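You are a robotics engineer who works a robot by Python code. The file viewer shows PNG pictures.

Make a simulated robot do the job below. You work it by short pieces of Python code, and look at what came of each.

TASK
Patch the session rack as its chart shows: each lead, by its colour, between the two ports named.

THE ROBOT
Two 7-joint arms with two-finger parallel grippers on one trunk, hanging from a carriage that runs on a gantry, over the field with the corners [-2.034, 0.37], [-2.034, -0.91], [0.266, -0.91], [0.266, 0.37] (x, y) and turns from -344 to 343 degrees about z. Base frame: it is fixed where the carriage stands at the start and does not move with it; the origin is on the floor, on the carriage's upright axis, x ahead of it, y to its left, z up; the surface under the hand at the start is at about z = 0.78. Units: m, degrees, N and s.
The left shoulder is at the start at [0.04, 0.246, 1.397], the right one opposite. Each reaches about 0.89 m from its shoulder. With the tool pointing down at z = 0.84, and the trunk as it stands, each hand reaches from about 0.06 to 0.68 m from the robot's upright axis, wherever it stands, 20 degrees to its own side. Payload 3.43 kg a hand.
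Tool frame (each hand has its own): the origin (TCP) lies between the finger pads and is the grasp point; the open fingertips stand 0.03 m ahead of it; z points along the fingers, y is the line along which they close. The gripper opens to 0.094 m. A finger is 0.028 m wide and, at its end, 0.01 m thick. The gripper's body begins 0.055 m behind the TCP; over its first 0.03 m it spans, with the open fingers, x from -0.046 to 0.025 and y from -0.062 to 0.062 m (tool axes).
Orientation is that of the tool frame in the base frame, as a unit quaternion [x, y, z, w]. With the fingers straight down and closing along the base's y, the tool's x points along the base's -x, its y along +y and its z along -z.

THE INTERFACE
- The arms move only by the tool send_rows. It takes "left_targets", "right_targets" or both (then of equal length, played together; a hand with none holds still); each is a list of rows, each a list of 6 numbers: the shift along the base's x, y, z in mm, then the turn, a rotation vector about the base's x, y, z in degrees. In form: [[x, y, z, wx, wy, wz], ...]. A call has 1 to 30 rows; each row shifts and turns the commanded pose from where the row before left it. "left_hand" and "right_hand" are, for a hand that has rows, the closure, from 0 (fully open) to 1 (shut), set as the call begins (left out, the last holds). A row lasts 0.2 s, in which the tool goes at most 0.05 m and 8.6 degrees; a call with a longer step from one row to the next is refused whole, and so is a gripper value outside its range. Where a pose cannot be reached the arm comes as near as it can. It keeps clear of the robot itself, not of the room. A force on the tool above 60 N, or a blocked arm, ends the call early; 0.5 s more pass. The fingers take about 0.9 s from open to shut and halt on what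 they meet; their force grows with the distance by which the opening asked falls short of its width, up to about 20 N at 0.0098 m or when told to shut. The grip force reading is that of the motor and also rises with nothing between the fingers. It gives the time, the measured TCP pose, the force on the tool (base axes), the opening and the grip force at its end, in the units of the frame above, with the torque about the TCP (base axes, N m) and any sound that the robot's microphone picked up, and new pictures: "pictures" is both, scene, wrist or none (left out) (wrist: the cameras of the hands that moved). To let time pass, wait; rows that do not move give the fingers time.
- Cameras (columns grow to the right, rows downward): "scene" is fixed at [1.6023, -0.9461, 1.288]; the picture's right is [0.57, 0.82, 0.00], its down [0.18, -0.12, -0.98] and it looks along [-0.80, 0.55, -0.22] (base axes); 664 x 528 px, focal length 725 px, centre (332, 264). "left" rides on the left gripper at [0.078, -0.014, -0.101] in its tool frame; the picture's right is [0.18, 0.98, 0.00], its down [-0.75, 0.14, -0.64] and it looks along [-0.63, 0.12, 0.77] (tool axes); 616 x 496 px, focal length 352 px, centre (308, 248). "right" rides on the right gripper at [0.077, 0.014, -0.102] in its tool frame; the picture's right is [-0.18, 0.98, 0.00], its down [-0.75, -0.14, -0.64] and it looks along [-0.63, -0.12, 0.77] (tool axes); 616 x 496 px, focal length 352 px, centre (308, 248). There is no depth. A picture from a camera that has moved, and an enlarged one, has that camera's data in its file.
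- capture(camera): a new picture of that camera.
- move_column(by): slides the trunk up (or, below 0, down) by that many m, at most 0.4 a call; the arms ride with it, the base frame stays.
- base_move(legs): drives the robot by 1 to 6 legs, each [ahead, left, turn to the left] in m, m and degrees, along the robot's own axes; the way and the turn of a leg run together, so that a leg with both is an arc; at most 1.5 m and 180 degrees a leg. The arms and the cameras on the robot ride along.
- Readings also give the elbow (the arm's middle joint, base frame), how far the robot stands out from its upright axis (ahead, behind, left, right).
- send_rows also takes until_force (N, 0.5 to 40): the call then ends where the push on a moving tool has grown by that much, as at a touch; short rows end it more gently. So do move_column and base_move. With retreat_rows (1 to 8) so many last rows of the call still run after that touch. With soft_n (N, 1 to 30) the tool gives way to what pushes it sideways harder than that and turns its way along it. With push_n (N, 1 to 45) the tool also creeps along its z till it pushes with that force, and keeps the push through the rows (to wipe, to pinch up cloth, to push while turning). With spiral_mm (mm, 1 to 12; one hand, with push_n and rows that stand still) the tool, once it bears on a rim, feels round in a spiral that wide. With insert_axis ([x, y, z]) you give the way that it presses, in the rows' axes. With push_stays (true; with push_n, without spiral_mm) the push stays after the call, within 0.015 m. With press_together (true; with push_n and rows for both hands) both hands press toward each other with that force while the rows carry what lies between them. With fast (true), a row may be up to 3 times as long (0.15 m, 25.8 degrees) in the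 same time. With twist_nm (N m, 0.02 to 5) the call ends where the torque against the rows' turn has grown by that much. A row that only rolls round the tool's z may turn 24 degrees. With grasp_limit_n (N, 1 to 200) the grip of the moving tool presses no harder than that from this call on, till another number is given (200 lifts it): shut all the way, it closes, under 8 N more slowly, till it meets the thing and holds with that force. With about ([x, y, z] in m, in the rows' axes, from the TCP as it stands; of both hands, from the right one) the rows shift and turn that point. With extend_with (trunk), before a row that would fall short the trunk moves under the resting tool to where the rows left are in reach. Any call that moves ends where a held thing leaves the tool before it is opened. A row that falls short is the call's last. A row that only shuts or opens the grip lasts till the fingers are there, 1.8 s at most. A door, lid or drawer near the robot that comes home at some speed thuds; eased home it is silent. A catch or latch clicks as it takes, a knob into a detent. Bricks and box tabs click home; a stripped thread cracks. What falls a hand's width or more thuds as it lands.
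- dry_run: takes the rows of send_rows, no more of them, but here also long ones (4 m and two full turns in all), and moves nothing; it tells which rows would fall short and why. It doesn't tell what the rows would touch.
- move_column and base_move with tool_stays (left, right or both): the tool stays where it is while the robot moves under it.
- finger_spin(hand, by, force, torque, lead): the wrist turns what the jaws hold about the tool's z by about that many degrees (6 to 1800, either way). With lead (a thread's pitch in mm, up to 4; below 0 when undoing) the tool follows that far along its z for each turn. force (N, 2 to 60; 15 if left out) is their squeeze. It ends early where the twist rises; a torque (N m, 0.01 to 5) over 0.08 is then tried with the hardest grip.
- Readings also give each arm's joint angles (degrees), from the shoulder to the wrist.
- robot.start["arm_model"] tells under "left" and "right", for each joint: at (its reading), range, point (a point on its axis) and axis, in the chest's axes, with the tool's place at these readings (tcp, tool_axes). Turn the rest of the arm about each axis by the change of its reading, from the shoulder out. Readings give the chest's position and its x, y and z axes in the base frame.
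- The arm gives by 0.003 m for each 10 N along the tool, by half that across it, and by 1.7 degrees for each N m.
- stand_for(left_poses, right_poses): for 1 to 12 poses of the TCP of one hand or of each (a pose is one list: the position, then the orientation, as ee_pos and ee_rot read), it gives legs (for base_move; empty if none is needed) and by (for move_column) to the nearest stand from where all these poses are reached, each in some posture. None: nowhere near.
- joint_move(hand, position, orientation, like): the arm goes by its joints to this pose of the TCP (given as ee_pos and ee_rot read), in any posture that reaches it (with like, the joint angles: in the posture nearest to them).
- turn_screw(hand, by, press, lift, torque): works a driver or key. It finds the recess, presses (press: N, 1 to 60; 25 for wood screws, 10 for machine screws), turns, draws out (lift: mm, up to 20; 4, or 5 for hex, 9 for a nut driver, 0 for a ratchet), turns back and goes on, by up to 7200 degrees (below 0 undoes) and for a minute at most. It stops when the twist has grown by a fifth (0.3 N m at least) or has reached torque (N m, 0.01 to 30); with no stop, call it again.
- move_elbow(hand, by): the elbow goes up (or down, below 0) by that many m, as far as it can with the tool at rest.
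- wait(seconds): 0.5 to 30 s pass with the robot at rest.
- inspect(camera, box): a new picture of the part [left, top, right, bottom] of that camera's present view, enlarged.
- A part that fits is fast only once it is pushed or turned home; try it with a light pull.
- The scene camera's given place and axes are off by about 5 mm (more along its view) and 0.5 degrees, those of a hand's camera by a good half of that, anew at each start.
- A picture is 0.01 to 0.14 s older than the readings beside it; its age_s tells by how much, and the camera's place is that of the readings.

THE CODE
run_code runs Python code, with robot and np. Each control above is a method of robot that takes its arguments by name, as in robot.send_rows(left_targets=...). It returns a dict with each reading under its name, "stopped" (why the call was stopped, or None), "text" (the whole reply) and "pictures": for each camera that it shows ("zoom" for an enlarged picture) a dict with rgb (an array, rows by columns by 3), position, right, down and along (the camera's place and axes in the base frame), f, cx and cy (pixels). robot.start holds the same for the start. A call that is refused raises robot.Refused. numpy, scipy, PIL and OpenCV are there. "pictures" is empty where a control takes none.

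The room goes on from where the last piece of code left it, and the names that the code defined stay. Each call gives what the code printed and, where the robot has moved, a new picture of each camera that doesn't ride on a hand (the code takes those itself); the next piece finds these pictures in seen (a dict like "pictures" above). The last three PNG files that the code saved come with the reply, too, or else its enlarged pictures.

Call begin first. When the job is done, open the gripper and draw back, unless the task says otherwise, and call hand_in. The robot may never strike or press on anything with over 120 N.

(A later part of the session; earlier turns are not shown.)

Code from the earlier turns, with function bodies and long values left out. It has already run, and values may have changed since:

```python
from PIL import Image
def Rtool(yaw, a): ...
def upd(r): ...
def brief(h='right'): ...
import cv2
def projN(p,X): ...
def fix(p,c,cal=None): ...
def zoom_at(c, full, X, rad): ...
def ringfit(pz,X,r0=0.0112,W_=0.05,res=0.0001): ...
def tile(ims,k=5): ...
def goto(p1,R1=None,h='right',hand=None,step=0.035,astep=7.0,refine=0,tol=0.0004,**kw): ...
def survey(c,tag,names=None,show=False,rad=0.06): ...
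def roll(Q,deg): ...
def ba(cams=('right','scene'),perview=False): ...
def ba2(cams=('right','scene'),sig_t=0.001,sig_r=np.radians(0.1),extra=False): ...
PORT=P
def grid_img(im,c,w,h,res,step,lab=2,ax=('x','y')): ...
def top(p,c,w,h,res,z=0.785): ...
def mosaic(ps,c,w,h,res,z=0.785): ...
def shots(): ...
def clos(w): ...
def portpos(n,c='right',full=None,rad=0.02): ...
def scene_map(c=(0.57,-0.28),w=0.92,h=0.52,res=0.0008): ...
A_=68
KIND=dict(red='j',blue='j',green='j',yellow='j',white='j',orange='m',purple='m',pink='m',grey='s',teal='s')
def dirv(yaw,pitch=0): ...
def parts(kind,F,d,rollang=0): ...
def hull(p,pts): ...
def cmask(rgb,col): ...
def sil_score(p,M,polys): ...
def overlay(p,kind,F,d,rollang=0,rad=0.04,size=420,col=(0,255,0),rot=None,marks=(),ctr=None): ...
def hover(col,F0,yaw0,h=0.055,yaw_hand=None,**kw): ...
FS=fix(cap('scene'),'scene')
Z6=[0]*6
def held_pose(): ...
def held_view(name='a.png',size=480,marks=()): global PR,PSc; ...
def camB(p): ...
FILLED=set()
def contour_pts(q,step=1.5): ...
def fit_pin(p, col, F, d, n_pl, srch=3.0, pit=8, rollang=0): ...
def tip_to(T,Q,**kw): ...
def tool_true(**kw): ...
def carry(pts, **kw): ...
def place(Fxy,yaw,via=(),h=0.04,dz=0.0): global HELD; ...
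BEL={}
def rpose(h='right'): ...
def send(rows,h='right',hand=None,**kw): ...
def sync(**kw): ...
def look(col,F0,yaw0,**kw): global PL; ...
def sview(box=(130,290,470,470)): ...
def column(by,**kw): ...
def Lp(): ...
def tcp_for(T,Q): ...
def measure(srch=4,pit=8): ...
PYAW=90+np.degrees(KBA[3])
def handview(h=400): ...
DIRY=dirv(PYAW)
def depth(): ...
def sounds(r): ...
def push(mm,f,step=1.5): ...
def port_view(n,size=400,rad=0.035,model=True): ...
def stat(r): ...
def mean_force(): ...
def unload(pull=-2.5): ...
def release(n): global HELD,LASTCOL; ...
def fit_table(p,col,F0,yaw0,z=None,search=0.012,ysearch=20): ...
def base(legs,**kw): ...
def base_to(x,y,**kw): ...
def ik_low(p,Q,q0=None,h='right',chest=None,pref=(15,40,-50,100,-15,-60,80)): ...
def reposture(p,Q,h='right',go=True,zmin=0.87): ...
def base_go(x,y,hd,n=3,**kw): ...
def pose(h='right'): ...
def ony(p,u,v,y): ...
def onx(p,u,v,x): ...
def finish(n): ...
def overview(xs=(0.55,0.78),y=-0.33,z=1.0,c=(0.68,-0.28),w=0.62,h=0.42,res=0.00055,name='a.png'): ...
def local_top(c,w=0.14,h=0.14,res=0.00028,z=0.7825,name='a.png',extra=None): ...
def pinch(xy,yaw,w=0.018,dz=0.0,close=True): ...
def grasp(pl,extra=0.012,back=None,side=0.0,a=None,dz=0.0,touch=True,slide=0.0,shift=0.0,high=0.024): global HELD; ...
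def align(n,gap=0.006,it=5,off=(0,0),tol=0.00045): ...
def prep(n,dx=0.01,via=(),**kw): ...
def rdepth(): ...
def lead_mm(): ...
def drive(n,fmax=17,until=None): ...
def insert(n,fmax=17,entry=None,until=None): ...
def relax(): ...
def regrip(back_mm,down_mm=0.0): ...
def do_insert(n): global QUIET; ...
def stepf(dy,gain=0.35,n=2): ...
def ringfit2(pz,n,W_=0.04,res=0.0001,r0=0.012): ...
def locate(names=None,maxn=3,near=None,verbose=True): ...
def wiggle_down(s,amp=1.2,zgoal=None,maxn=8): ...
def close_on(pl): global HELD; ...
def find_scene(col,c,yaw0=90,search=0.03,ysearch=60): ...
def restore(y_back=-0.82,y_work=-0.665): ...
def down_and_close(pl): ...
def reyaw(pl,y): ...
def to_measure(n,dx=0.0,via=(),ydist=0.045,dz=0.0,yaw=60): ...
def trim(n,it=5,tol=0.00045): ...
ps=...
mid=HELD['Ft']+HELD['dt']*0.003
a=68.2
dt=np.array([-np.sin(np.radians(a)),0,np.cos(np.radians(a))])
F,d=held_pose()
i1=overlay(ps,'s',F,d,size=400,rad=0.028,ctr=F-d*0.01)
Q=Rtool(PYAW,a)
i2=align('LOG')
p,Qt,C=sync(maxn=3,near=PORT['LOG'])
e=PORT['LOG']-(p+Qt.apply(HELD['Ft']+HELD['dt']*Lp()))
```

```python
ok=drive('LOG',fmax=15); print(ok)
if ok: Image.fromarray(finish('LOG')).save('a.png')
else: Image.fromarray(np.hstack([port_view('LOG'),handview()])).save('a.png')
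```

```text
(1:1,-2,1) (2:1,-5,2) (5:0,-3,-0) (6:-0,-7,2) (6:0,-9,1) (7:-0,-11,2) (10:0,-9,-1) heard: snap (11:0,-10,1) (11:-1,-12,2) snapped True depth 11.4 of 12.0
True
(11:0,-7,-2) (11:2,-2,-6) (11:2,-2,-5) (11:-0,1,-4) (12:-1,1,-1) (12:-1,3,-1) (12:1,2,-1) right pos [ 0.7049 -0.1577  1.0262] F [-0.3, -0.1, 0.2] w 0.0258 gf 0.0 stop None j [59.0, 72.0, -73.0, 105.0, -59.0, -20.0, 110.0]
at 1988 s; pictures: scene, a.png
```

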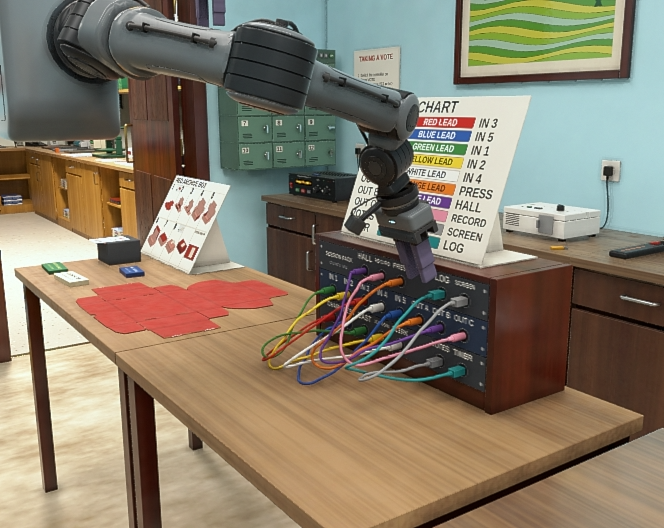

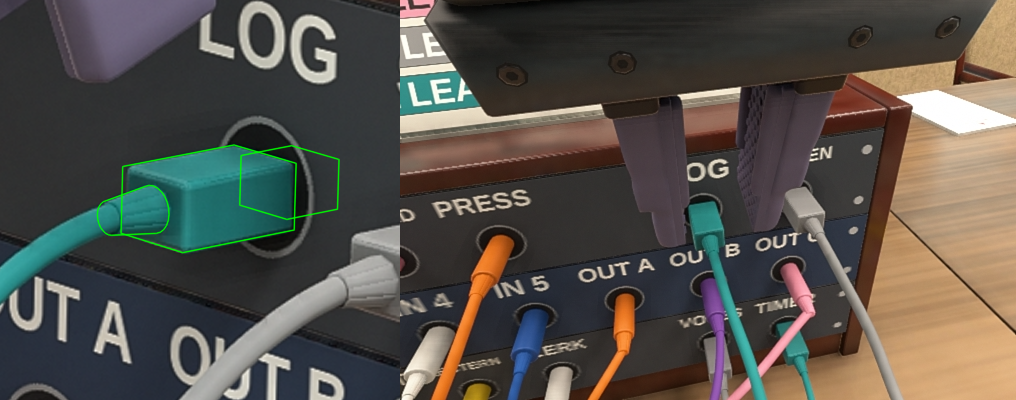

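```python
carry([((0.705,-0.22,1.07),Rtool(90,A_)),((0.72,-0.32,1.10),Rtool(90,A_))]); send([Z6]*2,hand=0)
base_to(0.262,-0.82); BEL.clear(); brief()
upd(robot.wait(seconds=3))
COLS=dict(CHAIR='red',IN3='red',WEST='blue',IN5='blue',EAST='green',IN1='green',LECTERN='yellow',IN2='yellow',CLERK='white',IN4='white',OUTA='orange',PRESS='orange',OUTB='purple',HALL='purple',OUTC='pink',RECORD='pink',VOTES='grey',SCREEN='grey',TIMER='teal',LOG='teal')
tl=[]
for n,c in COLS.items():
    ps=fix(zoom_at('scene',FS,PORT[n],0.04),'scene')
    im=np.ascontiguousarray(overlay(ps,KIND[c],PORT[n],DIRY,size=300,rad=0.032,ctr=PORT[n]-DIRY*0.013))
    cv2.putText(im,n+' '+c,(4,292),cv2.FONT_HERSHEY_SIMPLEX,0.6,(255,255,0),2); tl.append(im)
Image.fromarray(np.vstack([np.hstack(tl[i*5:i*5+5]) for i in range(4)])).save('a.png')
Image.fromarray(np.hstack([cv2.resize(sview((335,85,545,275)),(730,660)),cv2.resize(sview((300,235,510,410)),(792,660))])).save('b.png')
```

```text
base [0.2611, -0.8236, 85.8] None
right pos [ 0.7201 -0.518   1.1008] F [0.0, 0.6, -0.2] w 0.0938 gf 0.1 stop None j [61.0, 104.0, -75.0, 136.0, -56.0, -14.0, 114.0]
at 1997 s; pictures: scene, a.png, b.png
```

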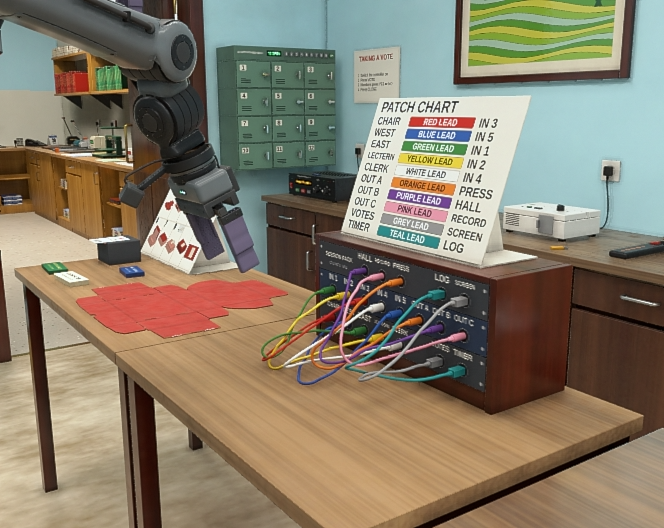

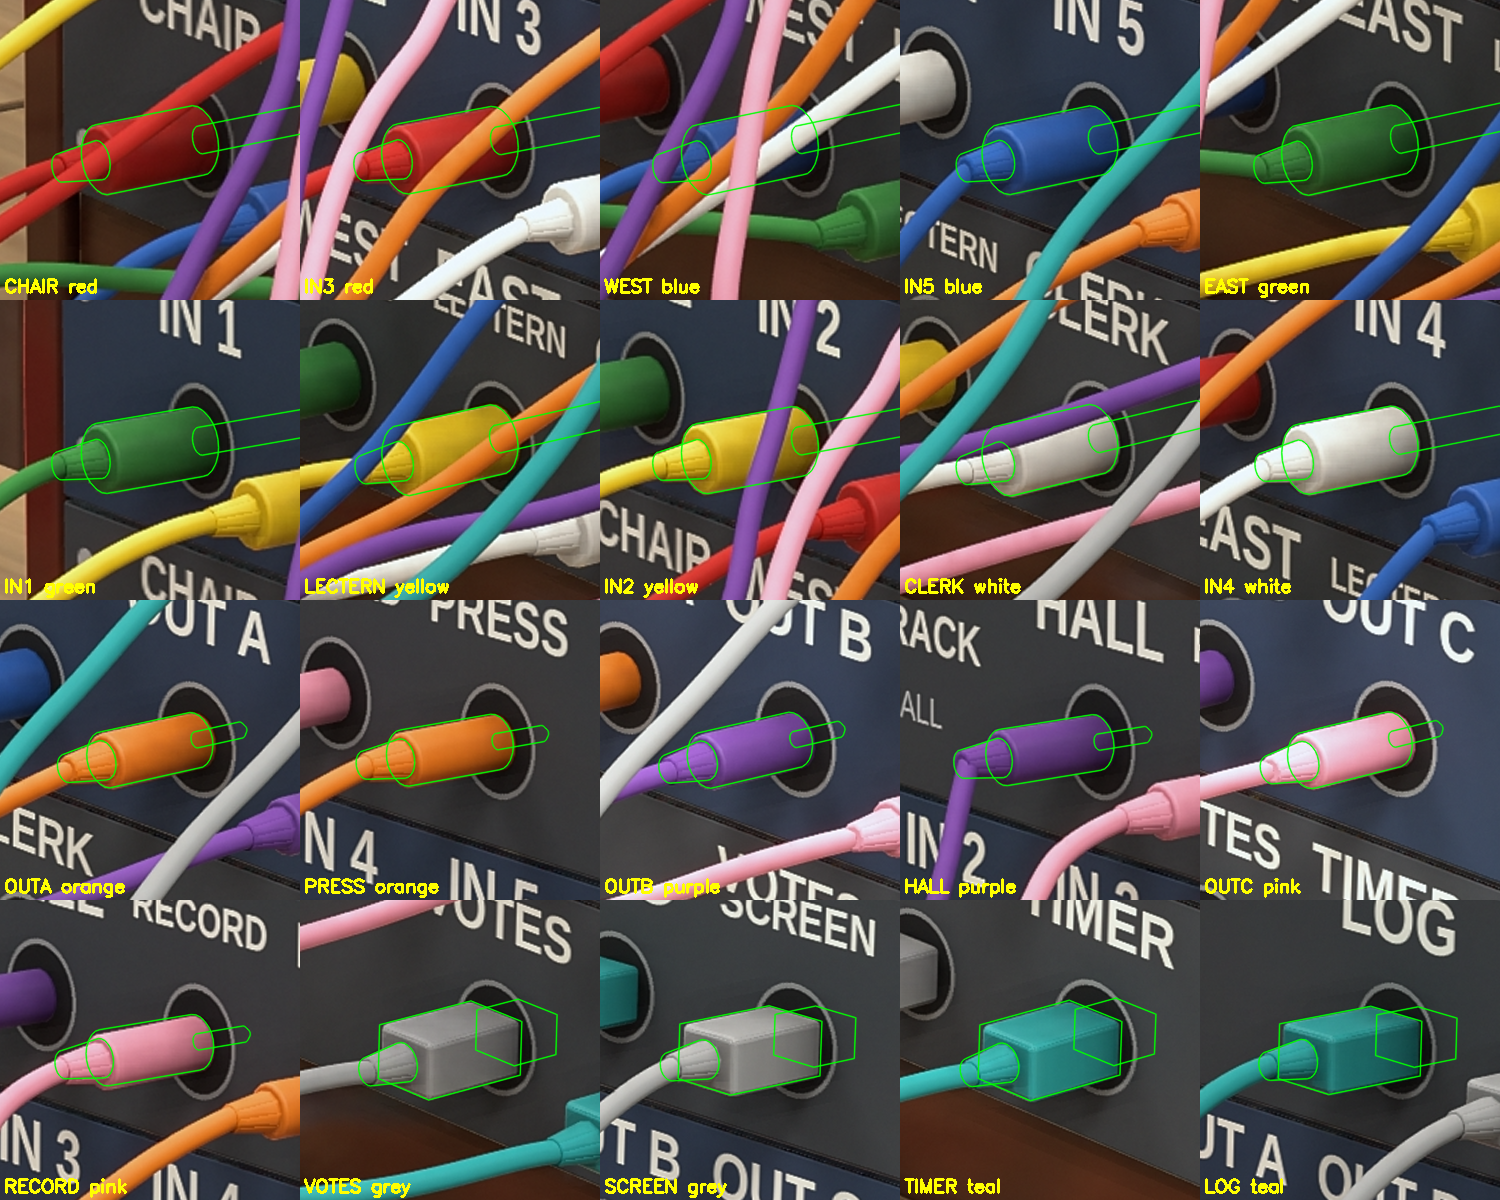

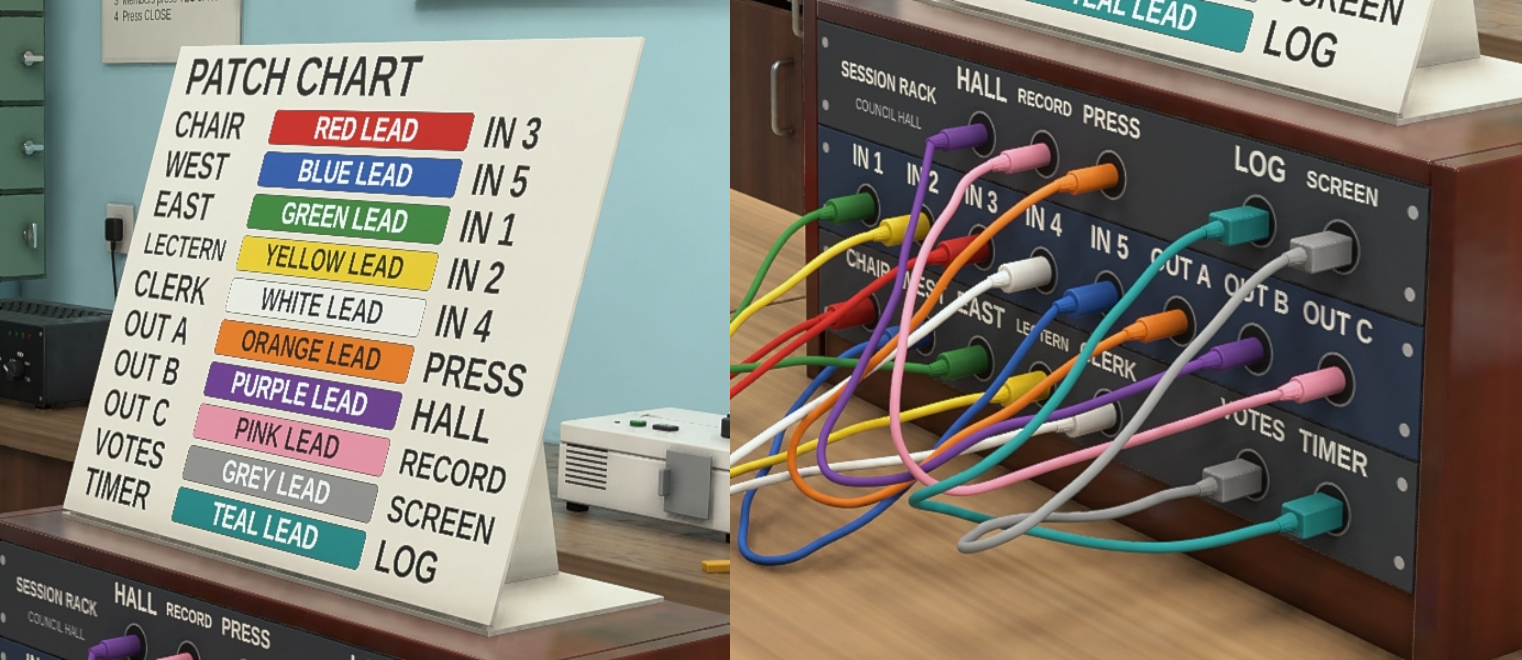

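Request:
hand_in()

```text
Handed in.
```

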